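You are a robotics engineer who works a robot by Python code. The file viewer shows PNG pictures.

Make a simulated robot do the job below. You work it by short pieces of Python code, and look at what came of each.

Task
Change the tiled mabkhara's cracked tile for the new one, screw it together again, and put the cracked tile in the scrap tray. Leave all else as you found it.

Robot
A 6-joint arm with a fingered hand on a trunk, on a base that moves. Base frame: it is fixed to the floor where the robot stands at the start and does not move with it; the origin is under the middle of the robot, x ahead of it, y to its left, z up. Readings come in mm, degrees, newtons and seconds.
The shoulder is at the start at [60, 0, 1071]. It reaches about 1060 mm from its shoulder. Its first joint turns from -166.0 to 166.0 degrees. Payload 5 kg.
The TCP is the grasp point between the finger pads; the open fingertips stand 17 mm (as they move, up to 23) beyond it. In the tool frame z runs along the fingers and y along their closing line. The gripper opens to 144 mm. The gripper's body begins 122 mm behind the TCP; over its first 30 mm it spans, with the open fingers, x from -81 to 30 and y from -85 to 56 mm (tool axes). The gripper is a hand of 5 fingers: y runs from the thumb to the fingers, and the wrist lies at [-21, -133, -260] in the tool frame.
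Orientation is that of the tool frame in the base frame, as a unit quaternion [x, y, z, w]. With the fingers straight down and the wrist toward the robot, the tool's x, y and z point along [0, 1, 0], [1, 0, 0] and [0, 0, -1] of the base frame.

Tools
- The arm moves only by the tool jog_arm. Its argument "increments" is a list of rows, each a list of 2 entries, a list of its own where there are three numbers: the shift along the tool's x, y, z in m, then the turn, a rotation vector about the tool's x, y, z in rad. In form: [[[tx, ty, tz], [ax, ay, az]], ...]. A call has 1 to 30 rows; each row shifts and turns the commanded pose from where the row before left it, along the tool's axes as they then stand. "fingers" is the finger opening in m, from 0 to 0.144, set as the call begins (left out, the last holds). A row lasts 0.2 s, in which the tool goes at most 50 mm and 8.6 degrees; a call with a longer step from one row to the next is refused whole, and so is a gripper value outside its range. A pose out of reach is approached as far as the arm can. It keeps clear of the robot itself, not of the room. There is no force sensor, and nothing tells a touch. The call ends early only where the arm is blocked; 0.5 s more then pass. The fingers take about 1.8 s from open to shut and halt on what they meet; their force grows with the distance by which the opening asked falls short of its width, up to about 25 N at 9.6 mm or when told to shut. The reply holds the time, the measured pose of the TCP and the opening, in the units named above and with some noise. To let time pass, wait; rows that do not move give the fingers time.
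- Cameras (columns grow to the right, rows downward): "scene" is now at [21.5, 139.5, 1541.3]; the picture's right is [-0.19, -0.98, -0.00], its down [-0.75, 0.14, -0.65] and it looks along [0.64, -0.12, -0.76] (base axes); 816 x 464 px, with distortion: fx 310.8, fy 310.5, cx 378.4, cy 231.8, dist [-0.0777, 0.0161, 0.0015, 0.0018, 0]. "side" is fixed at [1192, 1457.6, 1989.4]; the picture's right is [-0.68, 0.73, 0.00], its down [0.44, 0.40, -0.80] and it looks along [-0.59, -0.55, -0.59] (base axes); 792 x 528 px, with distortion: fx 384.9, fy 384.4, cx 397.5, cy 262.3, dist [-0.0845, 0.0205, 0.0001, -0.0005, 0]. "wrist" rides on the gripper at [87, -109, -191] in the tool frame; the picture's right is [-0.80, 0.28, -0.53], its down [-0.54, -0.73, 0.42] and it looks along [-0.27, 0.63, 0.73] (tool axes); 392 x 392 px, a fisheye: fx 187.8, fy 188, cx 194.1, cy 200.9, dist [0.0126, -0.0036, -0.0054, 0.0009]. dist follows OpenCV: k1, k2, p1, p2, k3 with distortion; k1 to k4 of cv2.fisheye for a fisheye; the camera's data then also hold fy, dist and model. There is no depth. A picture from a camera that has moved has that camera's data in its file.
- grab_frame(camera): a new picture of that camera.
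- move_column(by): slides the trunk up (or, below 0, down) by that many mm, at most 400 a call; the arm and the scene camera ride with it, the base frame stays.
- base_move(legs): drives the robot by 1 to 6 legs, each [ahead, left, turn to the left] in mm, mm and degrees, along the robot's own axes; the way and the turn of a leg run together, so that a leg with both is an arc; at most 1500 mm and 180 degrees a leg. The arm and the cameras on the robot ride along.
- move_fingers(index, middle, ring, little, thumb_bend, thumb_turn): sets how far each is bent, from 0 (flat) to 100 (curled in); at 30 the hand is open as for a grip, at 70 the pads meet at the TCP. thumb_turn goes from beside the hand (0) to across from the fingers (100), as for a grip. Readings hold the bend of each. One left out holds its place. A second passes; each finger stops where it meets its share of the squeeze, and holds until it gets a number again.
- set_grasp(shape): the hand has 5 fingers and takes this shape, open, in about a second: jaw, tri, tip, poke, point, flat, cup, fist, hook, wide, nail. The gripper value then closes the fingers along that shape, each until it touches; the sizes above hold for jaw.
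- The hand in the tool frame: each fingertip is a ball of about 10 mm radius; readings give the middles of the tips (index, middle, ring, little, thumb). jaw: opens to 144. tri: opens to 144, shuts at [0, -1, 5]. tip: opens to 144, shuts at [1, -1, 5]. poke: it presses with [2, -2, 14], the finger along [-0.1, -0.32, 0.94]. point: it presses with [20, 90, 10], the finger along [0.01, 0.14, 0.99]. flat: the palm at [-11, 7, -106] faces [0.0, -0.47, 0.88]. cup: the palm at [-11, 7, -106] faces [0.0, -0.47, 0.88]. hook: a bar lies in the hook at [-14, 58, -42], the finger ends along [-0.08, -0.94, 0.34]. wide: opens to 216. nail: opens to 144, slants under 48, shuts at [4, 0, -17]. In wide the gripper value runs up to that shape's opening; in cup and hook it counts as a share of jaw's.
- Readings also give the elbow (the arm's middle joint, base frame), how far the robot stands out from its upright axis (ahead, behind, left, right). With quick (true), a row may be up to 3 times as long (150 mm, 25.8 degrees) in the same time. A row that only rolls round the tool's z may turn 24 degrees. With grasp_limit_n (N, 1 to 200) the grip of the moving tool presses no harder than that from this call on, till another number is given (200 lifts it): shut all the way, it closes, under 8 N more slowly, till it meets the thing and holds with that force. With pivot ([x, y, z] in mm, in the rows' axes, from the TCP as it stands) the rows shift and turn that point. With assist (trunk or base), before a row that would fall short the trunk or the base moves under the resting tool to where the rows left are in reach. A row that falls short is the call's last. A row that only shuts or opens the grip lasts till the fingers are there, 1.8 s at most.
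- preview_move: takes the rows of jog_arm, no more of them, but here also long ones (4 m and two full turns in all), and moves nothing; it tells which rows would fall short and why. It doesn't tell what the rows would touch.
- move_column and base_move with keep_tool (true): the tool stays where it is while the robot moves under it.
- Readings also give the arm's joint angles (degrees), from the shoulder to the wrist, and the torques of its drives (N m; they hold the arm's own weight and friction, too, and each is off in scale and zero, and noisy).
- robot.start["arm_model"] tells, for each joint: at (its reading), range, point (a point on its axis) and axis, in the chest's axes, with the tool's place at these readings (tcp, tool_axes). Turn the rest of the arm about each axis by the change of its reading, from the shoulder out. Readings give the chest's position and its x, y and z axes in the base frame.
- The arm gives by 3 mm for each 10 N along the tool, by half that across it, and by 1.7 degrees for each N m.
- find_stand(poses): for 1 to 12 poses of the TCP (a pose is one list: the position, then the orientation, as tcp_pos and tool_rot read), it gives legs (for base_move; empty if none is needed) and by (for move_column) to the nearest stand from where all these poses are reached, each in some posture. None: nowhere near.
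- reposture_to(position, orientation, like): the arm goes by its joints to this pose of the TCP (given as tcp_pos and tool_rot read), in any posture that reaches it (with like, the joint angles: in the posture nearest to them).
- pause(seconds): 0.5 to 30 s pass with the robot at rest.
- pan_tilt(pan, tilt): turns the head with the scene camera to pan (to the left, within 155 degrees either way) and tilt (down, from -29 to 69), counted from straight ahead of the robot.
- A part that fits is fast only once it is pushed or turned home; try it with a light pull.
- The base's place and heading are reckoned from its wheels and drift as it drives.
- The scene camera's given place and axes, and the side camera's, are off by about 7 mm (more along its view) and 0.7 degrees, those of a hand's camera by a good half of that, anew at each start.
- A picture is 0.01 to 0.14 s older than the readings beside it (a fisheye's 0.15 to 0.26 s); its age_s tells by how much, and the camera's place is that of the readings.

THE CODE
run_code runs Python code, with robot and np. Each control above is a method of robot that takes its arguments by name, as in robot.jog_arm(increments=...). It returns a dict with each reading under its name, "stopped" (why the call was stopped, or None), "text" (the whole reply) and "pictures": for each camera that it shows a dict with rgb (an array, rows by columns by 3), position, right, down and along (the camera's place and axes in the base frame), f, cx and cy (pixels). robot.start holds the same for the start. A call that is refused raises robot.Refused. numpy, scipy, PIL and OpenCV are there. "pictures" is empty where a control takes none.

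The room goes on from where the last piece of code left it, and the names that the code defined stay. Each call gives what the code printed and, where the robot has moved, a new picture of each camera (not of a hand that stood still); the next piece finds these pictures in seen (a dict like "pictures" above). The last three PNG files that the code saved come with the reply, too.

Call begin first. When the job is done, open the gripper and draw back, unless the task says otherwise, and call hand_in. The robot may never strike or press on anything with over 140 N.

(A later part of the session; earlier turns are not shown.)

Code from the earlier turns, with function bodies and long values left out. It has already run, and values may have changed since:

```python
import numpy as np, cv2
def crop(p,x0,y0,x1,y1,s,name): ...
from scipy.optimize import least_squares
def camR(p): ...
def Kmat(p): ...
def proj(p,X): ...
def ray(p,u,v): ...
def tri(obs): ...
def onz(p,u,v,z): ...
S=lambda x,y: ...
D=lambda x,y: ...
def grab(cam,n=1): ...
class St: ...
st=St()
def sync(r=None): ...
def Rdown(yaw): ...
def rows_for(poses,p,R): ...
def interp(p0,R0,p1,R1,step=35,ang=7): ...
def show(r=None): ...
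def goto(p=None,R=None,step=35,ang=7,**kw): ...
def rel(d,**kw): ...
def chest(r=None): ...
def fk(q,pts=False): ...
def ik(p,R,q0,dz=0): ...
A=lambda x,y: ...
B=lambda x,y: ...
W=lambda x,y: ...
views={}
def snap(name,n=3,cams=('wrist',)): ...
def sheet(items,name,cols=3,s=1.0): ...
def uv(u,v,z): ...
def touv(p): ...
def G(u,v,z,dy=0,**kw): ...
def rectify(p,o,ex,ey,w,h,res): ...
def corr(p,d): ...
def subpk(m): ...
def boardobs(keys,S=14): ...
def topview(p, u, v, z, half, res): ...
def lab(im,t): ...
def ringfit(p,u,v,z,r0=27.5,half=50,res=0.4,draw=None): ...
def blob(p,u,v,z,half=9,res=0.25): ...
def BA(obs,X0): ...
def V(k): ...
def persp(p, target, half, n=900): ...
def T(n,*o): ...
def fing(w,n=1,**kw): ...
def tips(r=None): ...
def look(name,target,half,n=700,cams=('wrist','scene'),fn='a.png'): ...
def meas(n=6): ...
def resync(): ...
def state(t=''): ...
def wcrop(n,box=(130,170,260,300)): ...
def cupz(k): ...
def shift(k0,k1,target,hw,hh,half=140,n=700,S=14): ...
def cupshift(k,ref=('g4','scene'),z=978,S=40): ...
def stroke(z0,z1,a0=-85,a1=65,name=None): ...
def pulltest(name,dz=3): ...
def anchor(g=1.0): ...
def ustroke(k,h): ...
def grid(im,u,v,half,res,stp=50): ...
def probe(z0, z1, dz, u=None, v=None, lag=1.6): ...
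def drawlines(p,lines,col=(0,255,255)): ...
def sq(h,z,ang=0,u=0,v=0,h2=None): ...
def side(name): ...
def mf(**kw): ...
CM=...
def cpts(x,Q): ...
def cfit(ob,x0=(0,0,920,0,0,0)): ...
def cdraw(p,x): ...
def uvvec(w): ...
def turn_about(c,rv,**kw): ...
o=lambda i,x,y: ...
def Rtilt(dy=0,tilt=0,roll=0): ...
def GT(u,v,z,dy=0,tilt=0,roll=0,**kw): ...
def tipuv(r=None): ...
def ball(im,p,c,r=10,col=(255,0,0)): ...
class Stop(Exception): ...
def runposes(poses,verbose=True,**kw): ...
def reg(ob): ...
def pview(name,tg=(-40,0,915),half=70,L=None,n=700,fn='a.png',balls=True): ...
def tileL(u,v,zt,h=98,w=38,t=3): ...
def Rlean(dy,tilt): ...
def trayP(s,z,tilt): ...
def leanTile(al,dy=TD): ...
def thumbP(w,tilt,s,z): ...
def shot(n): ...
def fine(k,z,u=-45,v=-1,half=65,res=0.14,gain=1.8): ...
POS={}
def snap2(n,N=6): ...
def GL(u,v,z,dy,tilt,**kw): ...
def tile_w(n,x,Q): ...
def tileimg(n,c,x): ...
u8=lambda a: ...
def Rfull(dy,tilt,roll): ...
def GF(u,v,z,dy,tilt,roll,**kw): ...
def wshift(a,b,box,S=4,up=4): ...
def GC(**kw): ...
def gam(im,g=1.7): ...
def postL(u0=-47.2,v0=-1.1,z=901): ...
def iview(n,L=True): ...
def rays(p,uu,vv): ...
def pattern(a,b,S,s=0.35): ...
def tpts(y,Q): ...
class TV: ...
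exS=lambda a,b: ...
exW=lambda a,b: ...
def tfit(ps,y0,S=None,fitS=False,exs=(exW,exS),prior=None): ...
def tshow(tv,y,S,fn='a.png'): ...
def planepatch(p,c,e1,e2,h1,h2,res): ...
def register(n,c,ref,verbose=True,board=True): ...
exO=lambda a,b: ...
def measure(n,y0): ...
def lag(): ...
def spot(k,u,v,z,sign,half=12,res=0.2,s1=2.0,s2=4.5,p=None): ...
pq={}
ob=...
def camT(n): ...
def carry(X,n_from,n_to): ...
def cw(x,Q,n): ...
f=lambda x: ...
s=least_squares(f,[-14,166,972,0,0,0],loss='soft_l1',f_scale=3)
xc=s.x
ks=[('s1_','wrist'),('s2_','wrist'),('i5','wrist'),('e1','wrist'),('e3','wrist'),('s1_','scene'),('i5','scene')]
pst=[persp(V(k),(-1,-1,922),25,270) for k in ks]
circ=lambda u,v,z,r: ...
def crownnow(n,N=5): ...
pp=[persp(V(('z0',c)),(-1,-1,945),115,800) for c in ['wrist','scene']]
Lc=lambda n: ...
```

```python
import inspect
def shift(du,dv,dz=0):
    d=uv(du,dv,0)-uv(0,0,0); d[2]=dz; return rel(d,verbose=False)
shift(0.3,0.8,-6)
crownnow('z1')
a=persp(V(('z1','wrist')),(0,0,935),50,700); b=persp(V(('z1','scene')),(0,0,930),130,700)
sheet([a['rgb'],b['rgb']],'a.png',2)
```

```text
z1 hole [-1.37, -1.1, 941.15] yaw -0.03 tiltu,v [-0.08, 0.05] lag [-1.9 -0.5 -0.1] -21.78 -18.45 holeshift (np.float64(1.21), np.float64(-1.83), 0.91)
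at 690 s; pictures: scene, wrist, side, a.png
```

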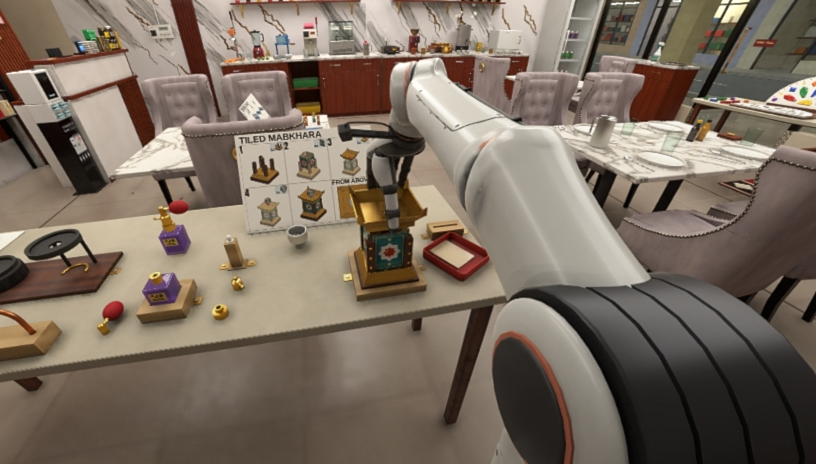

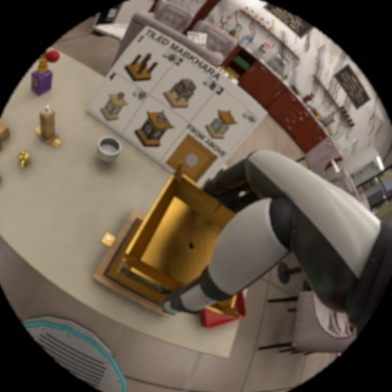

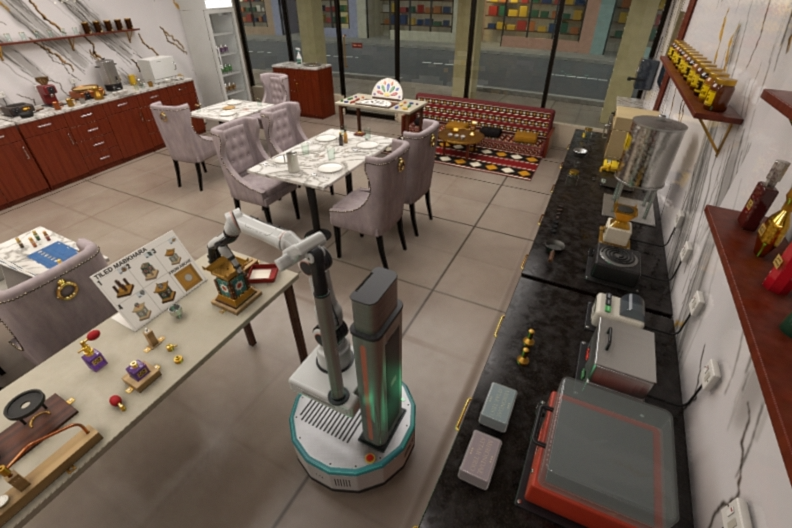

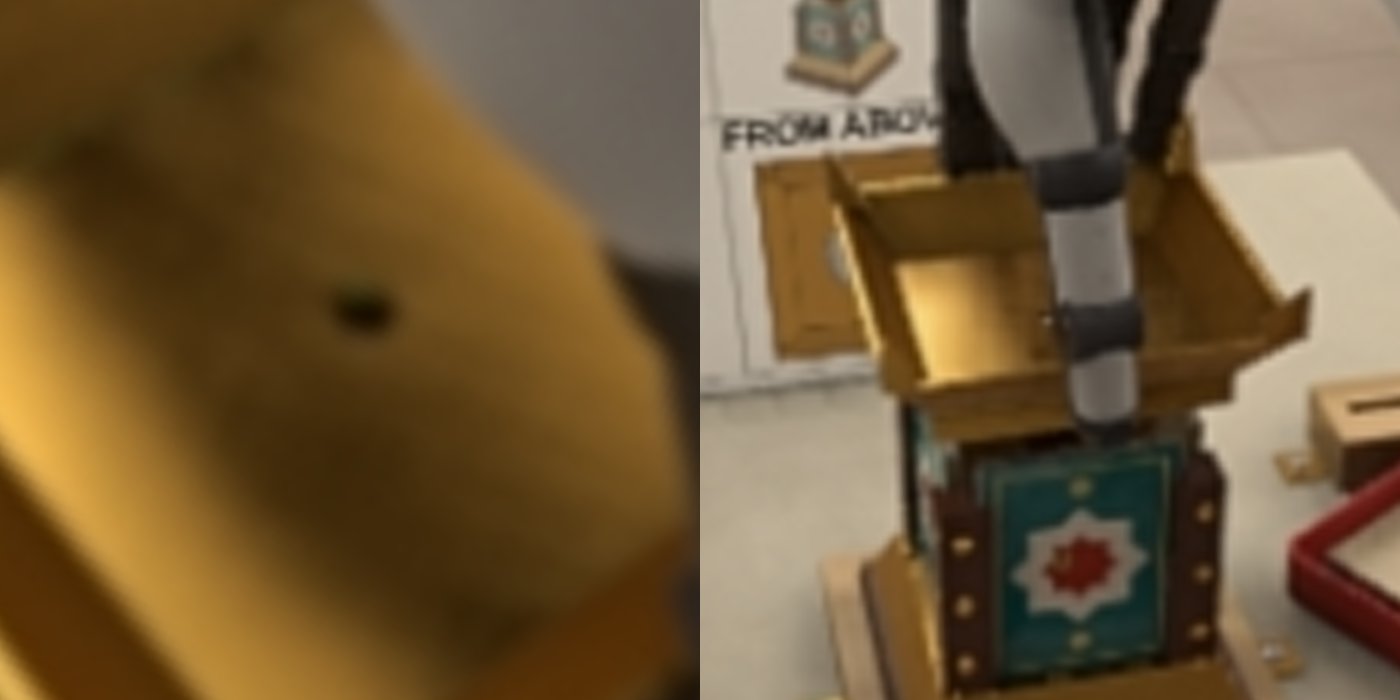

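```python
shift(0.3,0,0)
z=st.p[2]; print(z)
hit=probe(z-2,z-12,2)
crownnow('z2')
a=persp(V(('z2','wrist')),(0,0,935),50,700); b=persp(V(('z2','scene')),(0,0,930),130,700)
sheet([a['rgb'],b['rgb']],'a.png',2)
```

```text
957.9801205514366
956.0 [  1.2   4.9 956.4] 0.4 -20.81 -18.74 126.7 [np.float64(5.4), np.float64(5.7), np.float64(2.5)]
954.0 [  1.1   4.1 954.7] 0.7 -21.89 -18.62 126.7 [np.float64(5.4), np.float64(5.7), np.float64(2.5)]
952.0 [  0.4   3.5 953.4] 1.4 -21.7 -17.95 126.7 [np.float64(5.4), np.float64(5.7), np.float64(2.5)]
950.0 [  0.    3.7 950. ] 0.0 -21.61 -18.18 126.7 [np.float64(5.4), np.float64(5.7), np.float64(2.5)]
948.0 [  0.2   3.9 949. ] 1.0 -20.89 -18.23 126.7 [np.float64(5.4), np.float64(5.7), np.float64(2.5)]
946.0 [  1.    4.  946.6] 0.6 -21.47 -18.64 126.7 [np.float64(5.4), np.float64(5.7), np.float64(2.5)]
z2 hole [-0.37, 0.01, 927.95] yaw -0.0 tiltu,v [-0.11, 0.08] lag [-0.7  0.1  0.6] -21.47 -18.64 holeshift (np.float64(1.53), np.float64(-2.23), 0.91)
at 694 s; pictures: scene, wrist, side, a.png
```

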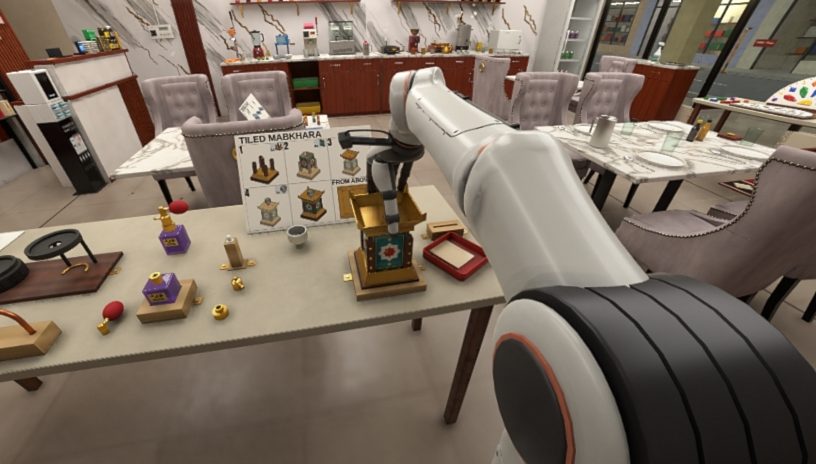

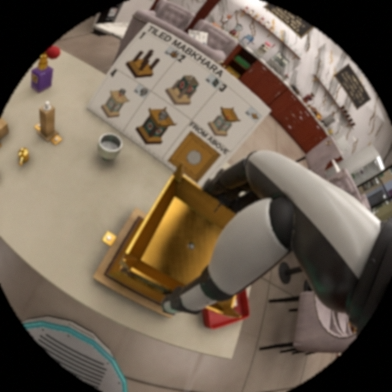

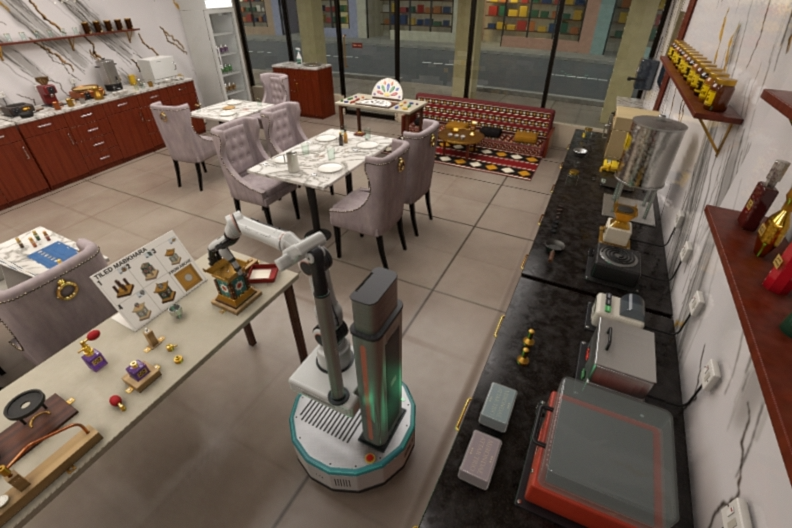

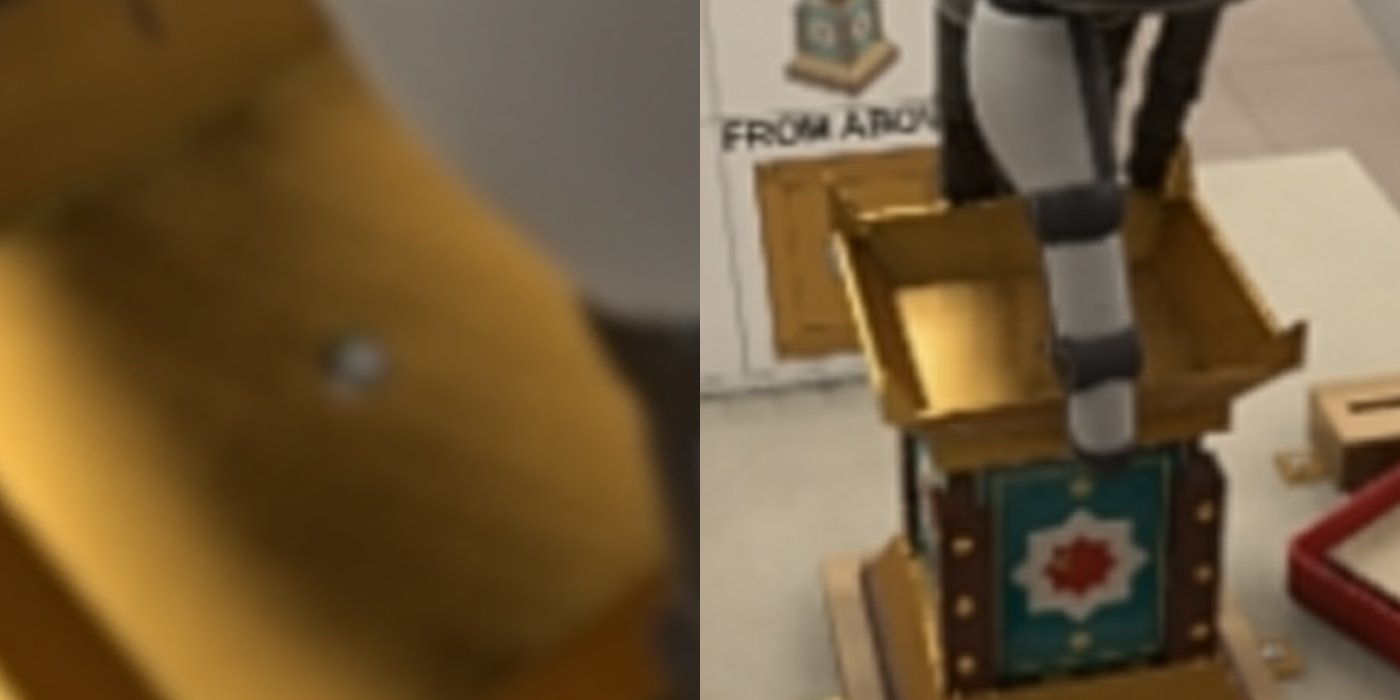

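```python
z=st.p[2]; print(z)
hit=probe(z-2,z-14,1.5)
crownnow('z3')
a=persp(V(('z3','wrist')),(0,0,925),90,700); b=persp(V(('z3','scene')),(0,0,930),130,700)
sheet([a['rgb'],b['rgb']],'a.png',2)
```

```text
945.9801205514366
944.0 [ -0.1   2.9 945.4] 1.4 -21.51 -18.41 126.7 [np.float64(5.4), np.float64(5.7), np.float64(2.5)]
942.5 [  0.    4.8 942.1] -0.4 -22.05 -18.75 126.7 [np.float64(5.4), np.float64(5.7), np.float64(2.5)]
941.0 [  0.6   4.  941.2] 0.2 -20.94 -18.21 126.7 [np.float64(5.4), np.float64(5.7), np.float64(2.5)]
939.5 [  0.9   3.6 941. ] 1.5 -21.2 -18.65 126.7 [np.float64(5.4), np.float64(5.7), np.float64(2.5)]
938.0 [  1.2   4.1 938.7] 0.7 -21.09 -18.57 126.7 [np.float64(5.4), np.float64(5.7), np.float64(2.5)]
936.5 [  1.3   4.1 936.9] 0.4 -21.43 -18.58 123.4 [np.float64(4.9), np.float64(5.7), np.float64(2.5)]
935.0 [  0.5   3.5 935.5] 0.5 -20.88 -18.73 123.4 [np.float64(4.9), np.float64(5.7), np.float64(2.5)]
933.5 [  0.5   4.3 935.2] 1.7 -20.51 -17.48 123.4 [np.float64(4.9), np.float64(5.7), np.float64(2.5)]
932.0 [  0.4   4.2 935.1] 3.1 -19.5 -16.33 123.4 [np.float64(4.9), np.float64(5.7), np.float64(2.5)]
z3 hole [-0.54, -1.86, 916.34] yaw -0.11 tiltu,v [0.01, -0.04] lag [-1.4  0.4  3.1] -19.5 -16.33 holeshift (np.float64(2.24), np.float64(-3.25), 0.9)
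at 699 s; pictures: scene, wrist, side, a.png
```

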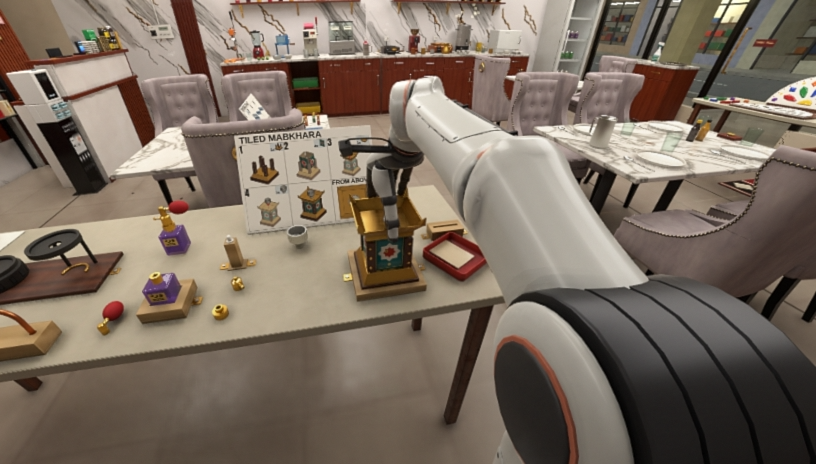

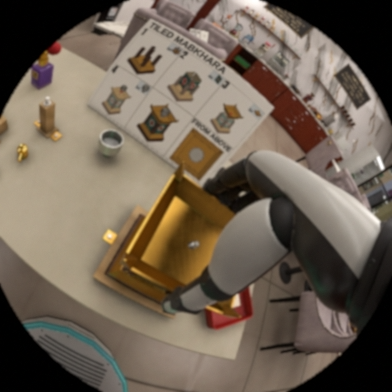

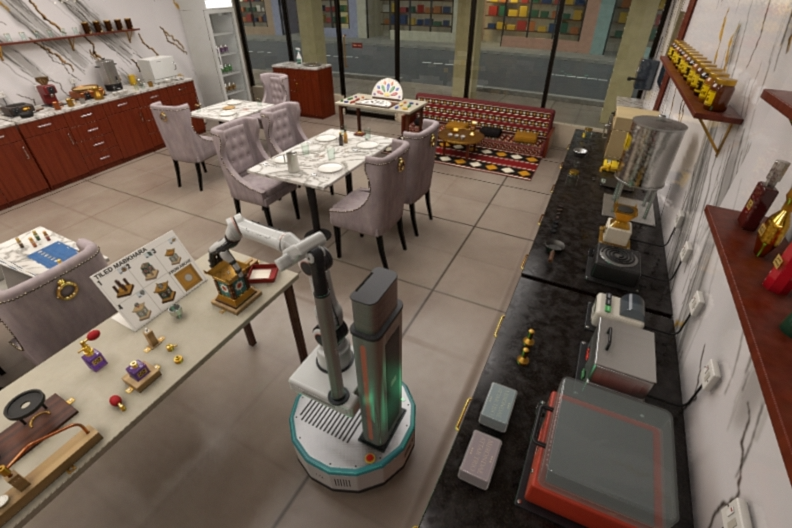

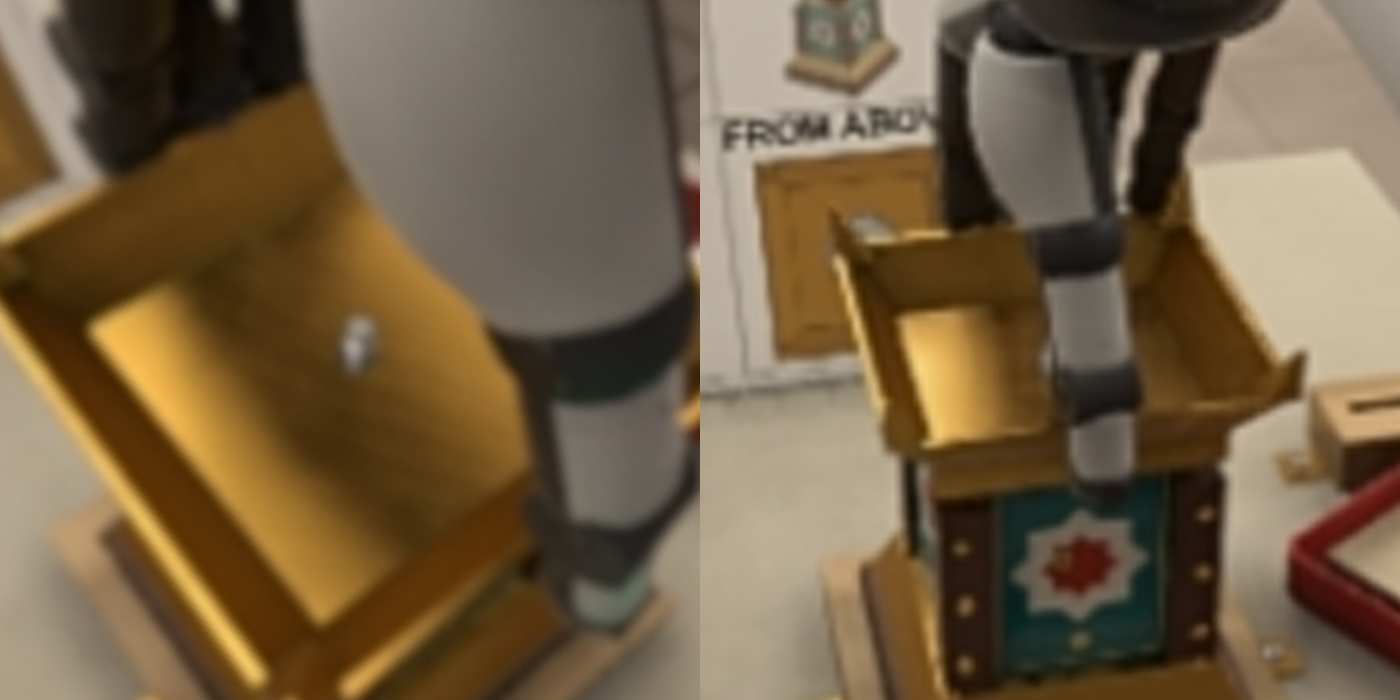

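```python
shift(0,0,1.5)
for w in (130,140,150,160,172):
    fing(w,2); print(w,st.r['width'],st.r['fingertips'],lag())
fing(172,3)
print(tipuv())
snap2('z4',5)
a=persp(V(('z4','wrist')),(0,0,925),110,700); b=persp(V(('z4','scene')),(0,0,930),130,700)
L=[sq(72.5,944,0,-0.8,-1.1),sq(50.3,921.7,0,-0.8,-1.1)]
sheet([a['rgb'],b['rgb']],'a.png',2)
```

```text
130 129.7 [[8.3, 81.7, 4.2], [-15.9, 67.0, 4.5], [-38.7, 74.2, 0.5], [-60.6, 71.9, -21.4], [0.6, -83.5, 2.1]] [-1.9  0.3  0.6]
140 142.3 [[7.6, 83.7, 1.9], [-16.4, 70.5, 4.8], [-39.3, 79.0, 1.0], [-60.9, 76.2, -23.9], [1.2, -88.7, 0.6]] [-0.8 -0.4 -0.5]
150 151.3 [[8.0, 84.9, 2.7], [-16.1, 84.5, 3.9], [-39.2, 85.6, -0.2], [-61.7, 82.6, -28.9], [1.0, -85.7, 1.4]] [-0.4 -0.6 -0.8]
160 160.2 [[7.2, 89.9, -0.4], [-16.5, 89.6, 1.2], [-40.4, 91.4, -3.8], [-61.1, 87.5, -30.6], [-0.4, -90.7, -2.3]] [-0.3 -0.5 -0.7]
172 171.9 [[8.8, 96.0, -3.6], [-16.0, 95.9, -3.2], [-39.8, 96.2, -7.5], [-60.9, 92.9, -36.2], [-0.1, -96.3, -6.2]] [-0.4 -0.5 -0.7]
[[ 97.1  15.6 935.3]
 [ 97.9  -9.2 934.8]
 [-94.7  -0.3 940.1]]
at 706 s; pictures: scene, wrist, side, a.png
```

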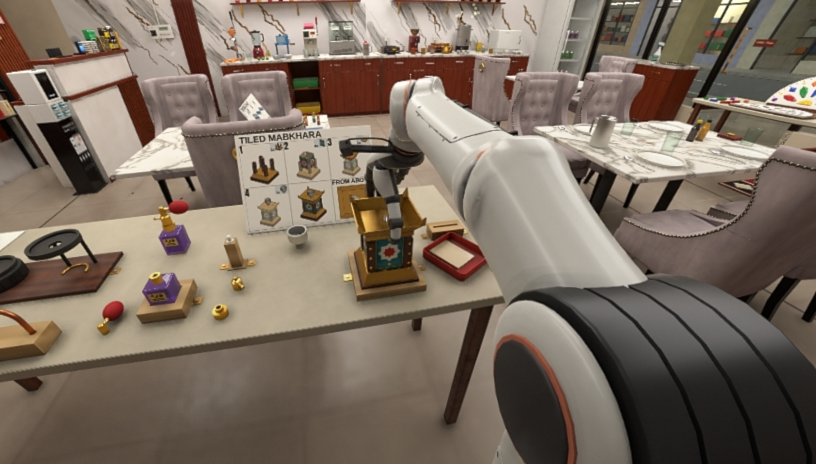

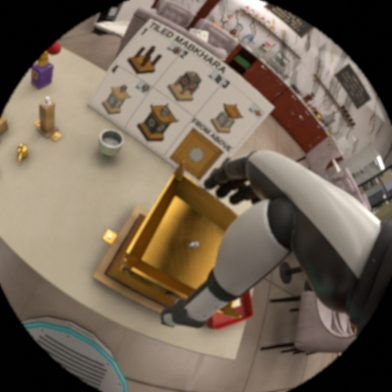

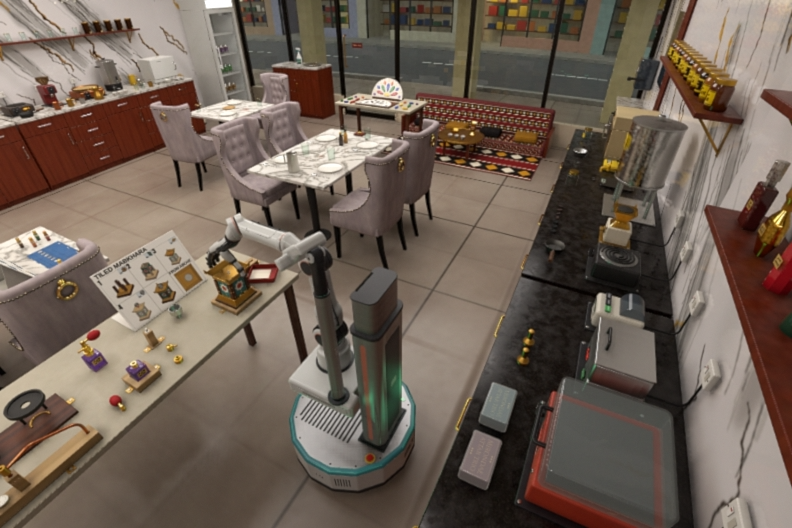

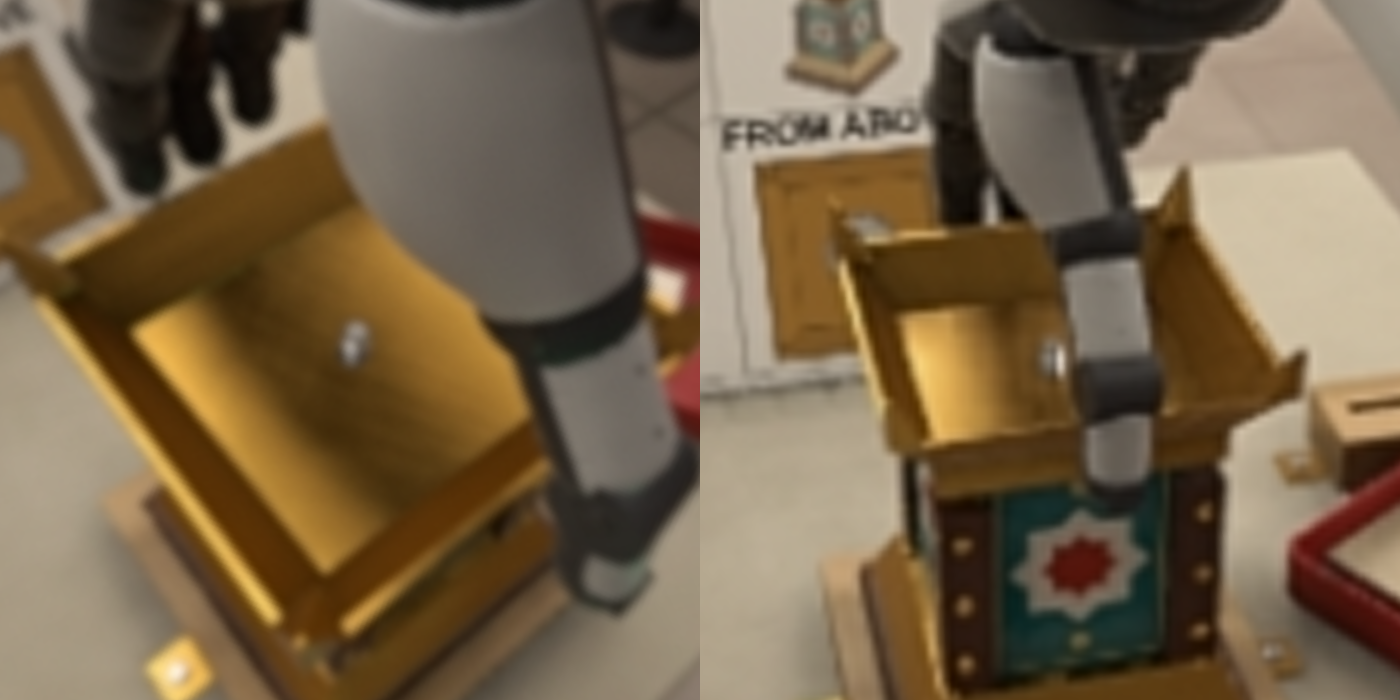

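```python
rel([0,0,30],step=10,verbose=False)
rel([0,0,1045-st.p[2]],step=25,verbose=False)
anchor(1.0)
G(0,0,1045,0)
snap2('z5',5)
L=[sq(72.5,944,0,-0.8,-1.1),sq(50.3,921.7,0,-0.8,-1.1),[(-0.8,-1.1,921.7),(-0.8,-1.1,937)]]
a=persp(V(('z5','wrist')),(0,0,915),120,800); b=persp(V(('z5','scene')),(0,0,890),150,800)
sheet([drawlines(a,L),drawlines(b,L)],'a.png',2)
print(list(views.keys()))
```

```text
t 708.9 tcp [698.3, -46.8, 1044.3] err [ 0.9 -0.6 -0.7] [ 0.1  0.  -0.2] w 171.9 q [3.9, 0.2, 0.0, 75.3, -20.5, 80.0, -26.3] stop None
[('c-75', 'wrist'), ('c-40', 'wrist'), ('c-5', 'wrist'), ('c-110', 'wrist'), ('c-145', 'wrist'), ('c-175', 'wrist'), ('h1', 'wrist'), ('t1', 'wrist'), ('t2', 'wrist'), ('t3', 'wrist'), ('t4', 'wrist'), ('f1', 'wrist'), ('f2', 'wrist'), ('l1', 'wrist'), ('l2', 'wrist'), ('s', 'wrist'), ('s', 'scene'), ('s2', 'scene'), ('s1', 'scene'), ('w1', 'wrist'), ('w2', 'wrist'), ('g0', 'wrist'), ('g0', 'scene'), ('g1', 'wrist'), ('g2', 'wrist'), ('g3', 'wrist'), ('g3', 'scene'), ('g4', 'wrist'), ('g4', 'scene'), ('g5', 'wrist'), ('g5', 'scene'), ('u2', 'wrist'), ('u2', 'scene'), ('u3', 'wrist'), ('u3', 'scene'), ('u3p', 'wrist'), ('u3p', 'scene'), ('u4', 'wrist'), ('u4', 'scene'), ('u4p', 'wrist'), ('u4p', 'scene'), ('u5', 'wrist'), ('u5', 'scene'), ('u5p', 'wrist'), ('u5p', 'scene'), ('u6', 'wrist'), ('u6', 'scene'), ('u6p', 'wrist'), ('u6p', 'scene'), ('u7', 'wrist'), ('u7', 'scene'), ('u7p', 'wrist'), ('u7p', 'scene'), ('u8', 'wrist'), ('u8', 'scene'), ('u9', 'wrist'), ('u9', 'scene'), ('u10', 'wrist'), ('u10', 'scene'), ('L0', 'wrist'), ('L0', 'scene'), ('L1', 'wrist'), ('L1', 'scene'), ('L2', 'wrist'), ('L2', 'scene'), ('L3', 'wrist'), ('L3', 'scene'), ('m1', 'wrist'), ('m1', 'scene'), ('cupdown', 'wrist'), ('cupdown', 'scene'), ('cuprel', 'wrist'),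 ('cuprel', 'scene'), ('cupup', 'wrist'), ('cupup', 'scene'), ('wd170', 'scene'), ('wd170', 'wrist'), ('wd140', 'scene'), ('wd140', 'wrist'), ('wd125', 'scene'), ('wd125', 'wrist'), ('cr0', 'wrist'), ('cr0', 'scene'), ('cr1', 'wrist'), ('cr1', 'scene'), ('cr2', 'wrist'), ('cr2', 'scene'), ('cl0', 'wrist'), ('cl0', 'scene'), ('cl1', 'wrist'), ('cl1', 'scene'), ('cr3', 'wrist'), ('cr3', 'scene'), ('w160', 'scene'), ('w160', 'wrist'), ('w152', 'scene'), ('w152', 'wrist'), ('w140', 'scene'), ('w140', 'wrist'), ('f24 t31', 'scene'), ('f24 t31', 'wrist'), ('f28 t35', 'scene'), ('f28 t35', 'wrist'), ('f26 t39', 'scene'), ('f26 t39', 'wrist'), ('cr4', 'wrist'), ('cr4', 'scene'), ('cr5', 'wrist'), ('cr5', 'scene'), ('cr6', 'wrist'), ('cr6', 'scene'), ('cr7', 'wrist'), ('cr7', 'scene'), ('cr8', 'wrist'), ('cr8', 'scene'), ('cr9', 'wrist'), ('cr9', 'scene'), ('cr10', 'wrist'), ('cr10', 'scene'), ('cr11', 'wrist'), ('cr11', 'scene'), ('cl2', 'wrist'), ('cl2', 'scene'), ('cd0', 'wrist'), ('cd0', 'scene'), ('cd1', 'wrist'), ('cd1', 'scene'), ('cd2', 'wrist'), ('cd2', 'scene'), ('o1', 'wrist'), ('o1', 'scene'), ('o2', 'wrist'), ('o2', 'scene'), ('o3', 'wrist'), ('o3', 'scene'), ('o4', 'wrist'), ('o4', 'scene'), ('o5', 'wrist'), ('o5', 'scene'), ('tri30', 'scene'), ('tri30', 'wrist'), ('tri20', 'scene'), ('tri20', 'wrist'), ('tri6', 'scene'), ('tri6', 'wrist'), ('p0', 'wrist'), ('p0', 'scene'), ('r1', 'wrist'), ('r1', 'scene'), ('r2', 'wrist'), ('r2', 'scene'), ('r3', 'wrist'), ('r3', 'scene'), ('p1', 'wrist'), ('p1', 'scene'), ('p2', 'wrist'), ('p2', 'scene'), ('p3', 'wrist'), ('p3', 'scene'), ('p4', 'wrist'), ('p4', 'scene'), ('y0', 'wrist'), ('y0', 'scene'), ('y0', 'side'), ('y1', 'scene'), ('y1', 'wrist'), ('y2', 'scene'), ('y2', 'wrist'), ('y3', 'scene'), ('y3', 'wrist'), ('y4', 'scene'),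 ('y4', 'wrist'), ('y5', 'scene'), ('y5', 'wrist'), ('y6', 'scene'), ('y6', 'wrist'), ('e1', 'wrist'), ('e1', 'scene'), ('e2', 'wrist'), ('e3', 'wrist'), ('e4', 'wrist'), ('e4', 'scene'), ('n1', 'wrist'), ('n1', 'scene'), ('n2', 'wrist'), ('n3', 'wrist'), ('n3', 'scene'), ('n4', 'wrist'), ('n4', 'scene'), ('k0', 'wrist'), ('k0', 'scene'), ('k1', 'wrist'), ('k1', 'scene'), ('k2', 'wrist'), ('k2', 'scene'), ('k3', 'wrist'), ('k3', 'scene'), ('cre0', 'wrist'), ('cre0', 'scene'), ('cre1', 'wrist'), ('cre1', 'scene'), ('cre2', 'wrist'), ('cre2', 'scene'), ('cre3', 'wrist'), ('cre3', 'scene'), ('i0', 'wrist'), ('i0', 'scene'), ('i1', 'wrist'), ('i1', 'scene'), ('i2', 'wrist'), ('i2', 'scene'), ('i3_0', 'wrist'), ('i3_0', 'scene'), ('i3_1', 'wrist'), ('i3_1', 'scene'), ('i3_2', 'wrist'), ('i3_2', 'scene'), ('i3_3', 'wrist'), ('i3_3', 'scene'), ('i4', 'wrist'), ('i4', 'scene'), ('i5', 'wrist'), ('i5', 'scene'), ('s1_', 'wrist'), ('s1_', 'scene'), ('s2_', 'wrist'), ('s2_', 'scene'), ('q0', 'wrist'), ('q0', 'scene'), ('q1', 'wrist'), ('q1', 'scene'), ('q2', 'wrist'), ('q2', 'scene'), ('q3', 'wrist'), ('q3', 'scene'), ('q4', 'wrist'), ('q4', 'scene'), ('q5', 'wrist'), ('q5', 'scene'), ('z0', 'wrist'), ('z0', 'scene'), ('z1', 'wrist'), ('z1', 'scene'), ('z2', 'wrist'), ('z2', 'scene'), ('z3', 'wrist'), ('z3', 'scene'), ('z4', 'wrist'), ('z4', 'scene'), ('z5', 'wrist'), ('z5', 'scene')]
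at 709 s; pictures: scene, wrist, side, a.png
```

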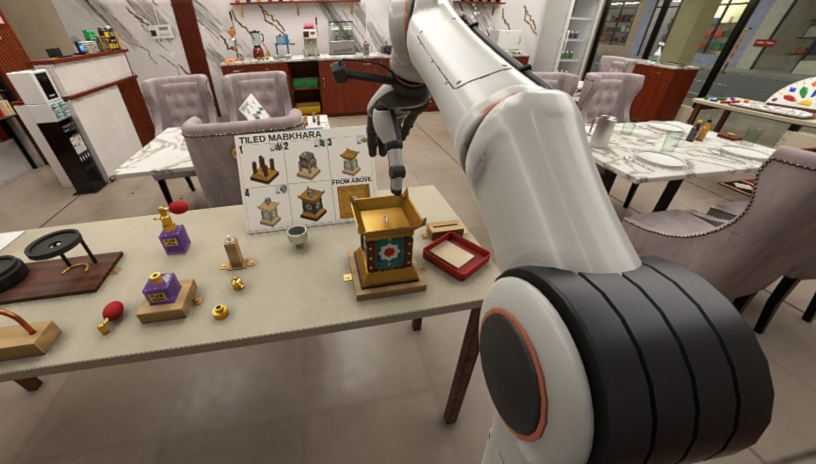

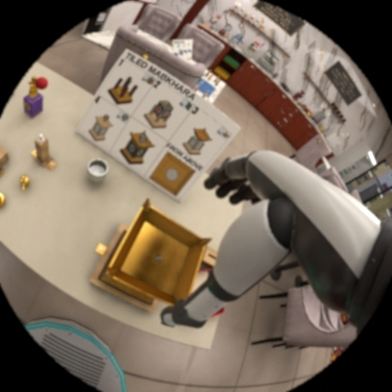

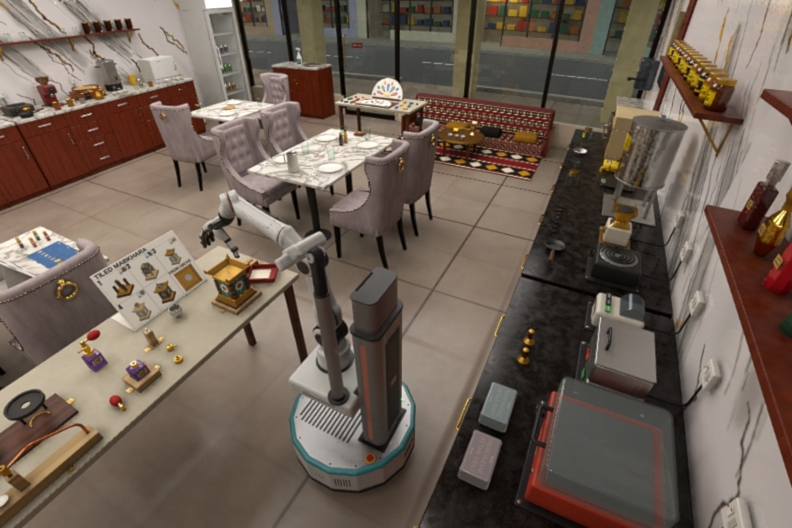

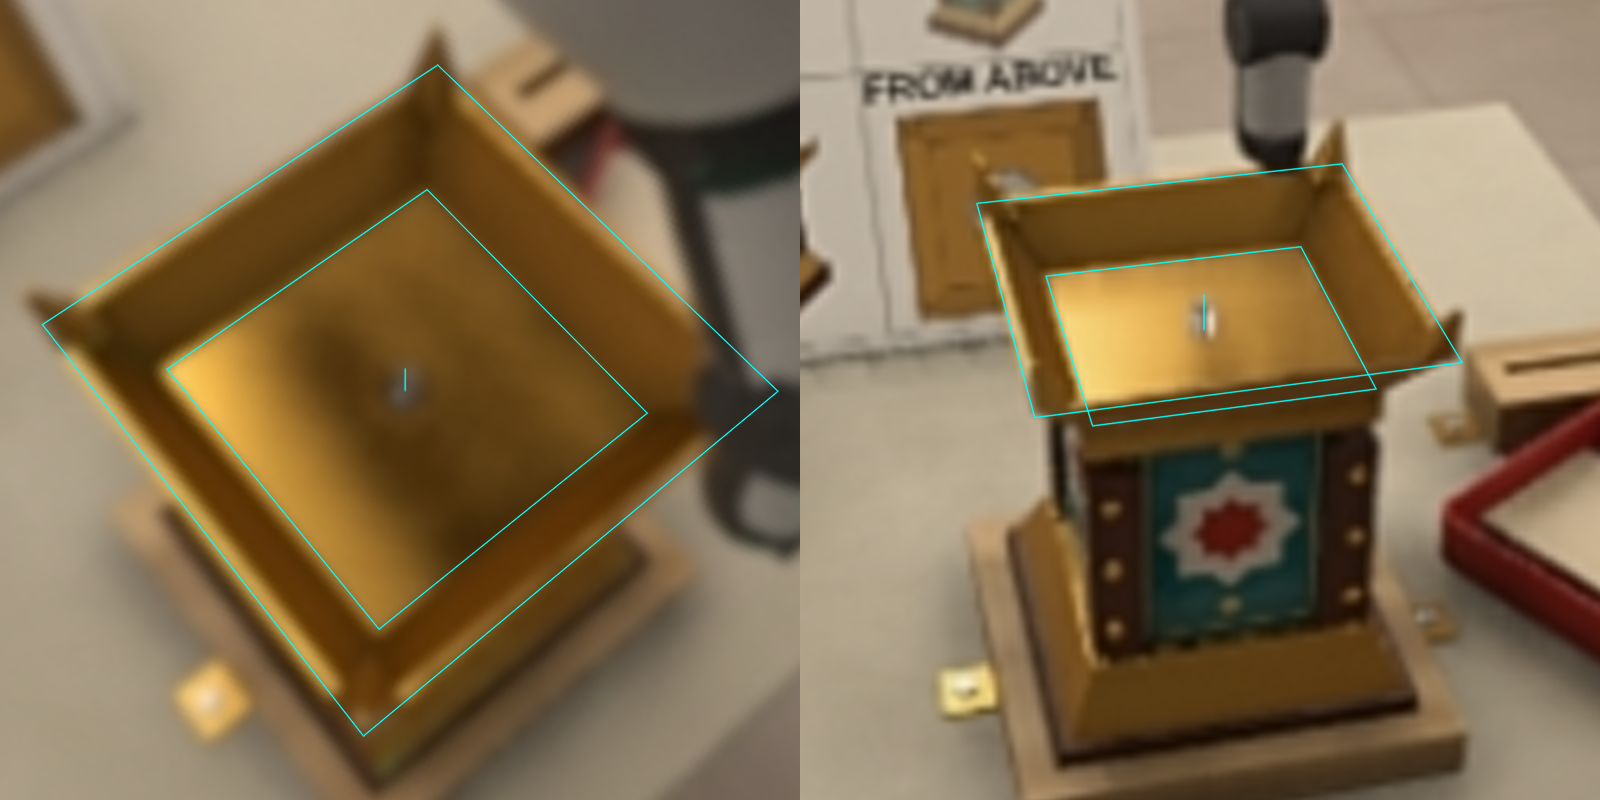

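```python
for k in ['g0','g3','g4','g5','u2','u3','u5','u8','u9','u10','L0','L1','L2','L3','m1','cupdown','cuprel','cupup']:
    if k in POS:
        p,R=POS[k]; x=R.as_matrix()[:,1]; print(k,touv(p),round(np.degrees(np.arctan2(x[1],x[0]))-st.yaw,1))
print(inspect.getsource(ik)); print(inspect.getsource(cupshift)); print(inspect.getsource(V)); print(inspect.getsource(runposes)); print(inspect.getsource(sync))
for nm in dir():
    pass
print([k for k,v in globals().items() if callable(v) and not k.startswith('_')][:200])
```

```text
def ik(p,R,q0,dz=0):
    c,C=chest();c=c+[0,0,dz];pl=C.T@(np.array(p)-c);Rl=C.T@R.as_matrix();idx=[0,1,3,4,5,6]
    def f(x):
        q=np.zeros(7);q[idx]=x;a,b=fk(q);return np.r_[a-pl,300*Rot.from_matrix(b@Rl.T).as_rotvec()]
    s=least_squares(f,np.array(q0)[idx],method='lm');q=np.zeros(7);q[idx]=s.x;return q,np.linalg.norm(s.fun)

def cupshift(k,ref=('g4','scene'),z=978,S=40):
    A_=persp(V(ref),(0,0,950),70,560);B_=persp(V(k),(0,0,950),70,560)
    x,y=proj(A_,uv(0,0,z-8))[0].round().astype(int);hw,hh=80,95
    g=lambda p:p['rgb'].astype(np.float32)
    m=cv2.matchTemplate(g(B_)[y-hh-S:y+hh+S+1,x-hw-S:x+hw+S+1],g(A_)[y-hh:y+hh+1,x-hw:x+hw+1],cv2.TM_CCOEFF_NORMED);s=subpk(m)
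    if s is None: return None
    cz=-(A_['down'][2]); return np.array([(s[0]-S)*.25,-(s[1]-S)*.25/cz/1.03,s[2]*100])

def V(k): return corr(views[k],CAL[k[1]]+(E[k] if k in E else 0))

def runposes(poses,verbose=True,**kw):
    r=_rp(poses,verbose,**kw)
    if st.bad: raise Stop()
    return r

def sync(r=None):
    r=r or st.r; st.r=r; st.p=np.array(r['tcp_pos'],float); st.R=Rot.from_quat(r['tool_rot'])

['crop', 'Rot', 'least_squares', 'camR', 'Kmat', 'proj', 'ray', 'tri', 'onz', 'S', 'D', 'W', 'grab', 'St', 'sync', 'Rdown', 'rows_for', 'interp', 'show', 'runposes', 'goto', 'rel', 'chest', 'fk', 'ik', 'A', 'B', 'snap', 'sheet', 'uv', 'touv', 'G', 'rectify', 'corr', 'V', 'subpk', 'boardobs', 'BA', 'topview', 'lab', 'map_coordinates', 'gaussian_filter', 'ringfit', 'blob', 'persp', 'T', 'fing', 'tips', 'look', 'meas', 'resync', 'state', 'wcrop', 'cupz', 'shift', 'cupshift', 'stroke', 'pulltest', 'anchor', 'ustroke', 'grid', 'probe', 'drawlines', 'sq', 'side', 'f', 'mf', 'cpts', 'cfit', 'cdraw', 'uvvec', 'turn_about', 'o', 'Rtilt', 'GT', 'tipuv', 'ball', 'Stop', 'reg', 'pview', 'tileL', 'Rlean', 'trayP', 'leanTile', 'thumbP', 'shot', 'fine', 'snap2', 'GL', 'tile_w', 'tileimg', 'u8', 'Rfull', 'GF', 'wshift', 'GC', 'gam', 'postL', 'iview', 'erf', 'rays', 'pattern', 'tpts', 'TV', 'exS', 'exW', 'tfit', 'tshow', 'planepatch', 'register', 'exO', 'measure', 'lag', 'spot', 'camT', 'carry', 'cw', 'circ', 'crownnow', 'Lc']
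at 709 s; pictures: none, as the robot has not moved
```

```python
print(POS.keys())
for k in ['g0','g3','g4','g5','u2','u3','u5','u8','u9','u10','L0','L1','L2','L3','m1','cupdown','cuprel','cupup']:
    print(k,touv(views[(k,'wrist')]['position']))
q0=np.array(st.r['joint angles'])
for dzc in (0,):
    q=q0.copy()
    for dy in range(0,121,15):
        q,e=ik(uv(0,0,970),Rdown(st.yaw+dy),q,dzc); print(dy,q.round(0),round(e,1))
    q=q0.copy()
    for dy in range(0,-136,-15):
        q,e=ik(uv(0,0,970),Rdown(st.yaw+dy),q,dzc); print(dy,q.round(0),round(e,1))
print([ (j['range']) for j in robot.start['arm_model']['joints']] if 'joints' in robot.start['arm_model'] else robot.start['arm_model'])
```

```text
dict_keys(['k0', 'k1', 'k2', 'k3', 'cre0', 'cre1', 'cre2', 'cre3', 'i0', 'i1', 'i2', 'i3_0', 'i3_1', 'i3_2', 'i3_3', 'i4', 'i5', 's1_', 's2_', 'q0', 'q1', 'q2', 'q3', 'q4', 'q5', 'z0', 'z1', 'z2', 'z3', 'z4', 'z5'])
g0 [  77.3  117.  1158.8]
g3 [ -37.   135.2 1157. ]
g4 [-126.   -62.3 1157.9]
g5 [-137.7   21.8 1159.4]
u2 [-125.8  -61.6 1160.1]
u3 [-125.5  -61.5 1159.3]
u5 [-124.9  -61.7 1165.5]
u8 [-124.   -60.9 1164. ]
u9 [-125.3  -61.1 1164.2]
u10 [-124.5  -61.6 1166.8]
L0 [-123.6  -61.7 1170.5]
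L1 [-123.4  -58.3 1177.5]
L2 [-125.5  -60.  1188.6]
L3 [-124.8  -60.  1199.3]
m1 [-110.    88.1 1249.8]
cupdown [ 51.5 305.4 996.8]
cuprel [ 51.9 306.1 995.9]
cupup [  50.9  305.  1066.8]
0 [  4.  -3.   0.  90. -15.  66. -23.] 0.0
15 [  8.  -1.   0.  87.  -4.  70. -46.] 0.0
30 [ 12.   3.   0.  83.   3.  79. -68.] 0.0
45 [ 14.   8.   0.  77.   5.  91. -88.] 0.0
60 [  15.   14.    0.   69.    3.  104. -106.] 0.0
75 [  15.   21.    0.   59.   -3.  120. -125.] 0.0
90 [  14.   29.    0.   48.  -15.  139. -146.] 0.0
105 [  12.   38.    0.   34.  -52.  180. -191.] 2.2
120 [  10.   34.    0.   42.  -56.  180. -206.] 32.6
0 [  4.  -3.   0.  90. -15.  66. -23.] 0.0
-15 [ -1.  -3.   0.  90. -30.  68.   0.] 0.0
-30 [ -5.  -2.   0.  88. -44.  75.  19.] 0.0
-45 [ -9.   2.   0.  84. -56.  86.  33.] 0.0
-60 [-11.   7.   0.  79. -66. 100.  42.] 0.0
-75 [-13.  12.   0.  71. -75. 115.  47.] 0.0
-90 [-13.  19.   0.  62. -86. 132.  47.] 0.0
-105 [ -12.   27.    0.   52. -103.  156.   39.] 0.0
-120 [ -11.   29.    0.   50. -123.  180.   28.] 20.6
-135 [   -9.    27.     0.    54. -1557.  1620. -1397.] 50.4
{'at': [61.73, -4.39, 0.0, 118.11, 23.37, 63.69, -99.83], 'range': [[-164.0, 164.0], [-84.0, 118.0], [0.0, 0.0], [2.0, 147.0], [-164.0, 164.0], [-164.0, 164.0], [-172.0, 172.0]], 'point': [[59.8, 0.4, -171.4], [59.8, 0.4, 0.3], [55.9, 7.6, 106.1], [65.4, -9.9, 355.9], [129.8, -129.7, 339.0], [250.8, -354.7, 226.9], [292.9, -354.7, 171.0]], 'axis': [[0.0002, -0.0004, -1.0], [0.8807, 0.4737, 0.0], [0.0, 0.0, 0.0], [0.8807, 0.4737, 0.0], [0.4338, -0.8065, -0.4018], [0.9824, -0.1484, 0.1135], [0.6014, -0.0007, -0.799]], 'slides': [False, False, False, False, False, False, False], 'tcp': [384.0, -333.6, -33.4], 'tool_axes': [[0.0006, 1.0, -0.0005], [1.0, -0.0006, -0.0006], [-0.0006, -0.0005, -1.0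]]}
at 709 s; pictures: none, as the robot has not moved
```

```python
q=np.array(st.r['joint angles'])
for z in (1045,900,805):
    q,e=ik(uv(160,220,z),Rdown(st.yaw),q); print(z,q.round(0),round(e,1))
for k in [('cuprel','wrist'),('cupup','wrist'),('z5','wrist'),('z5','scene')]:
    c,r,im=ringfit(V(k),160,220,817,r0=25.5); print(k,c.round(1),round(r,1))
a=persp(V(('cupdown','wrist')),(160,220,800),80,500); b=persp(V(('cupdown','scene')),(160,220,800),80,500)
c_=persp(V(('cupup','wrist')),(160,220,800),80,500); d=persp(V(('z5','scene')),(160,220,800),80,500)
e_=persp(V(('L3','wrist')),(0,0,980),80,500); f_=persp(V(('L3','scene')),(0,0,980),80,500)
sheet([x['rgb'] for x in (a,b,c_,d,e_,f_)],'a.png',3)
```

```text
1045 [-18.  45.   0.  12. -43. 103. -17.] 16.6
900 [-18.  30.   0.  57. -31.  68.   3.] 0.0
805 [-18.  29.   0.  71. -29.  53.  12.] 0.0
('cuprel', 'wrist') [159.2 220.3 817. ] 27.2
('cupup', 'wrist') [161.8 211.6 817. ] 23.7
('z5', 'wrist') [162.7 219.8 817. ] 25.6
('z5', 'scene') [159.9 218.1 817. ] 26.9
at 709 s; pictures: a.png
```

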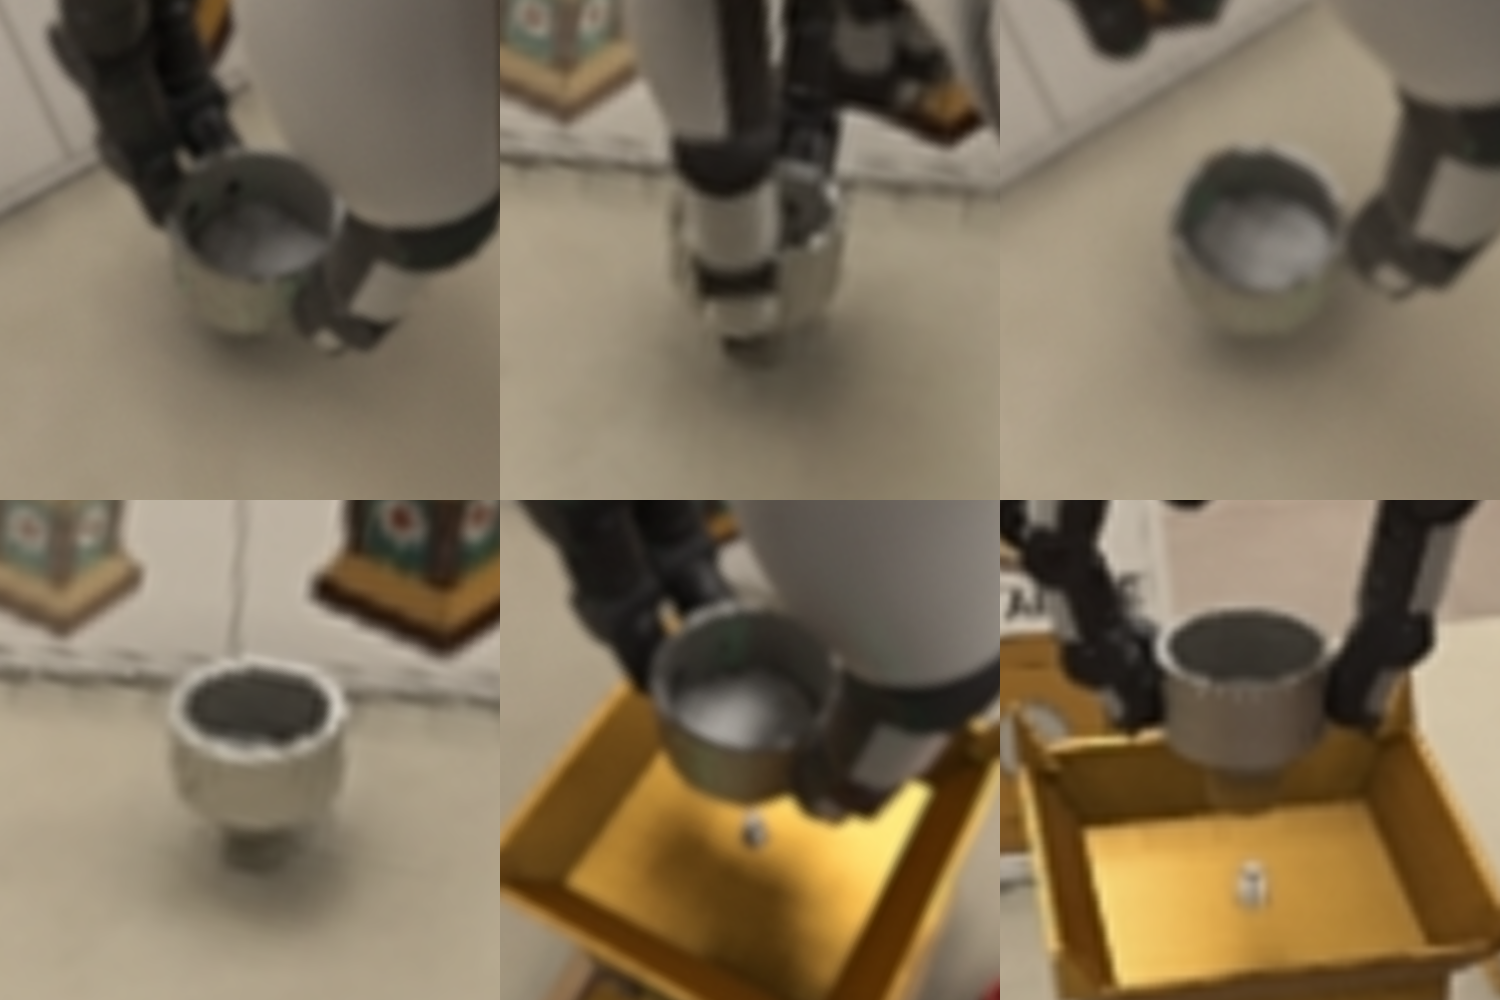

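```python
st.r=robot.set_grasp(shape='tri'); fing(80,3,grasp_limit_n=200); tips()
G(20,200,1040,0,verbose=False); G(60,220,960,0,verbose=False); G(160,220,880,0); anchor(0.7); G(160,220,880,0)
snap2('cp0',5)
for k in [('cp0','wrist'),('cp0','scene')]:
    c,r,im=ringfit(V(k),160,220,817,r0=25.5); print(k,c.round(1),round(r,1))
L=[circ(160,220,817,27.5),circ(160,220,817,24.5),circ(160,220,759.5,11)]
a=persp(V(('cp0','wrist')),(160,220,800),60,700); b=persp(V(('cp0','scene')),(160,220,820),90,700)
sheet([drawlines(a,L),drawlines(b,L)],'a.png',2)
```

```text
tri 79.8 [48.0, 48.0, 95.0, 96.0, 48.0, 100.0] [[12.2, 49.8, 5.3], [-11.6, 49.9, 5.2], [-35.1, -9.1, -78.9], [-51.2, -12.2, -87.8], [0.1, -51.1, 4.1]]
t 716.0 tcp [950.2, -145.7, 878.9] err [-0.6 -0.6 -1.1] [ 0.2  0.1 -0.1] w 79.8 q [-17.8, 29.4, 0.0, 60.3, -30.9, 65.3, 4.5] stop None
t 716.5 tcp [950.3, -145.7, 879.0] err [-0.5 -0.6 -1. ] [-0.   0.1 -0.1] w 79.8 q [-17.8, 29.1, 0.0, 60.7, -30.9, 64.8, 4.9] stop None
('cp0', 'wrist') [161.4 215.2 817. ] 25.2
('cp0', 'scene') [159.7 218.2 817. ] 27.4
at 717 s; pictures: scene, wrist, side, a.png
```

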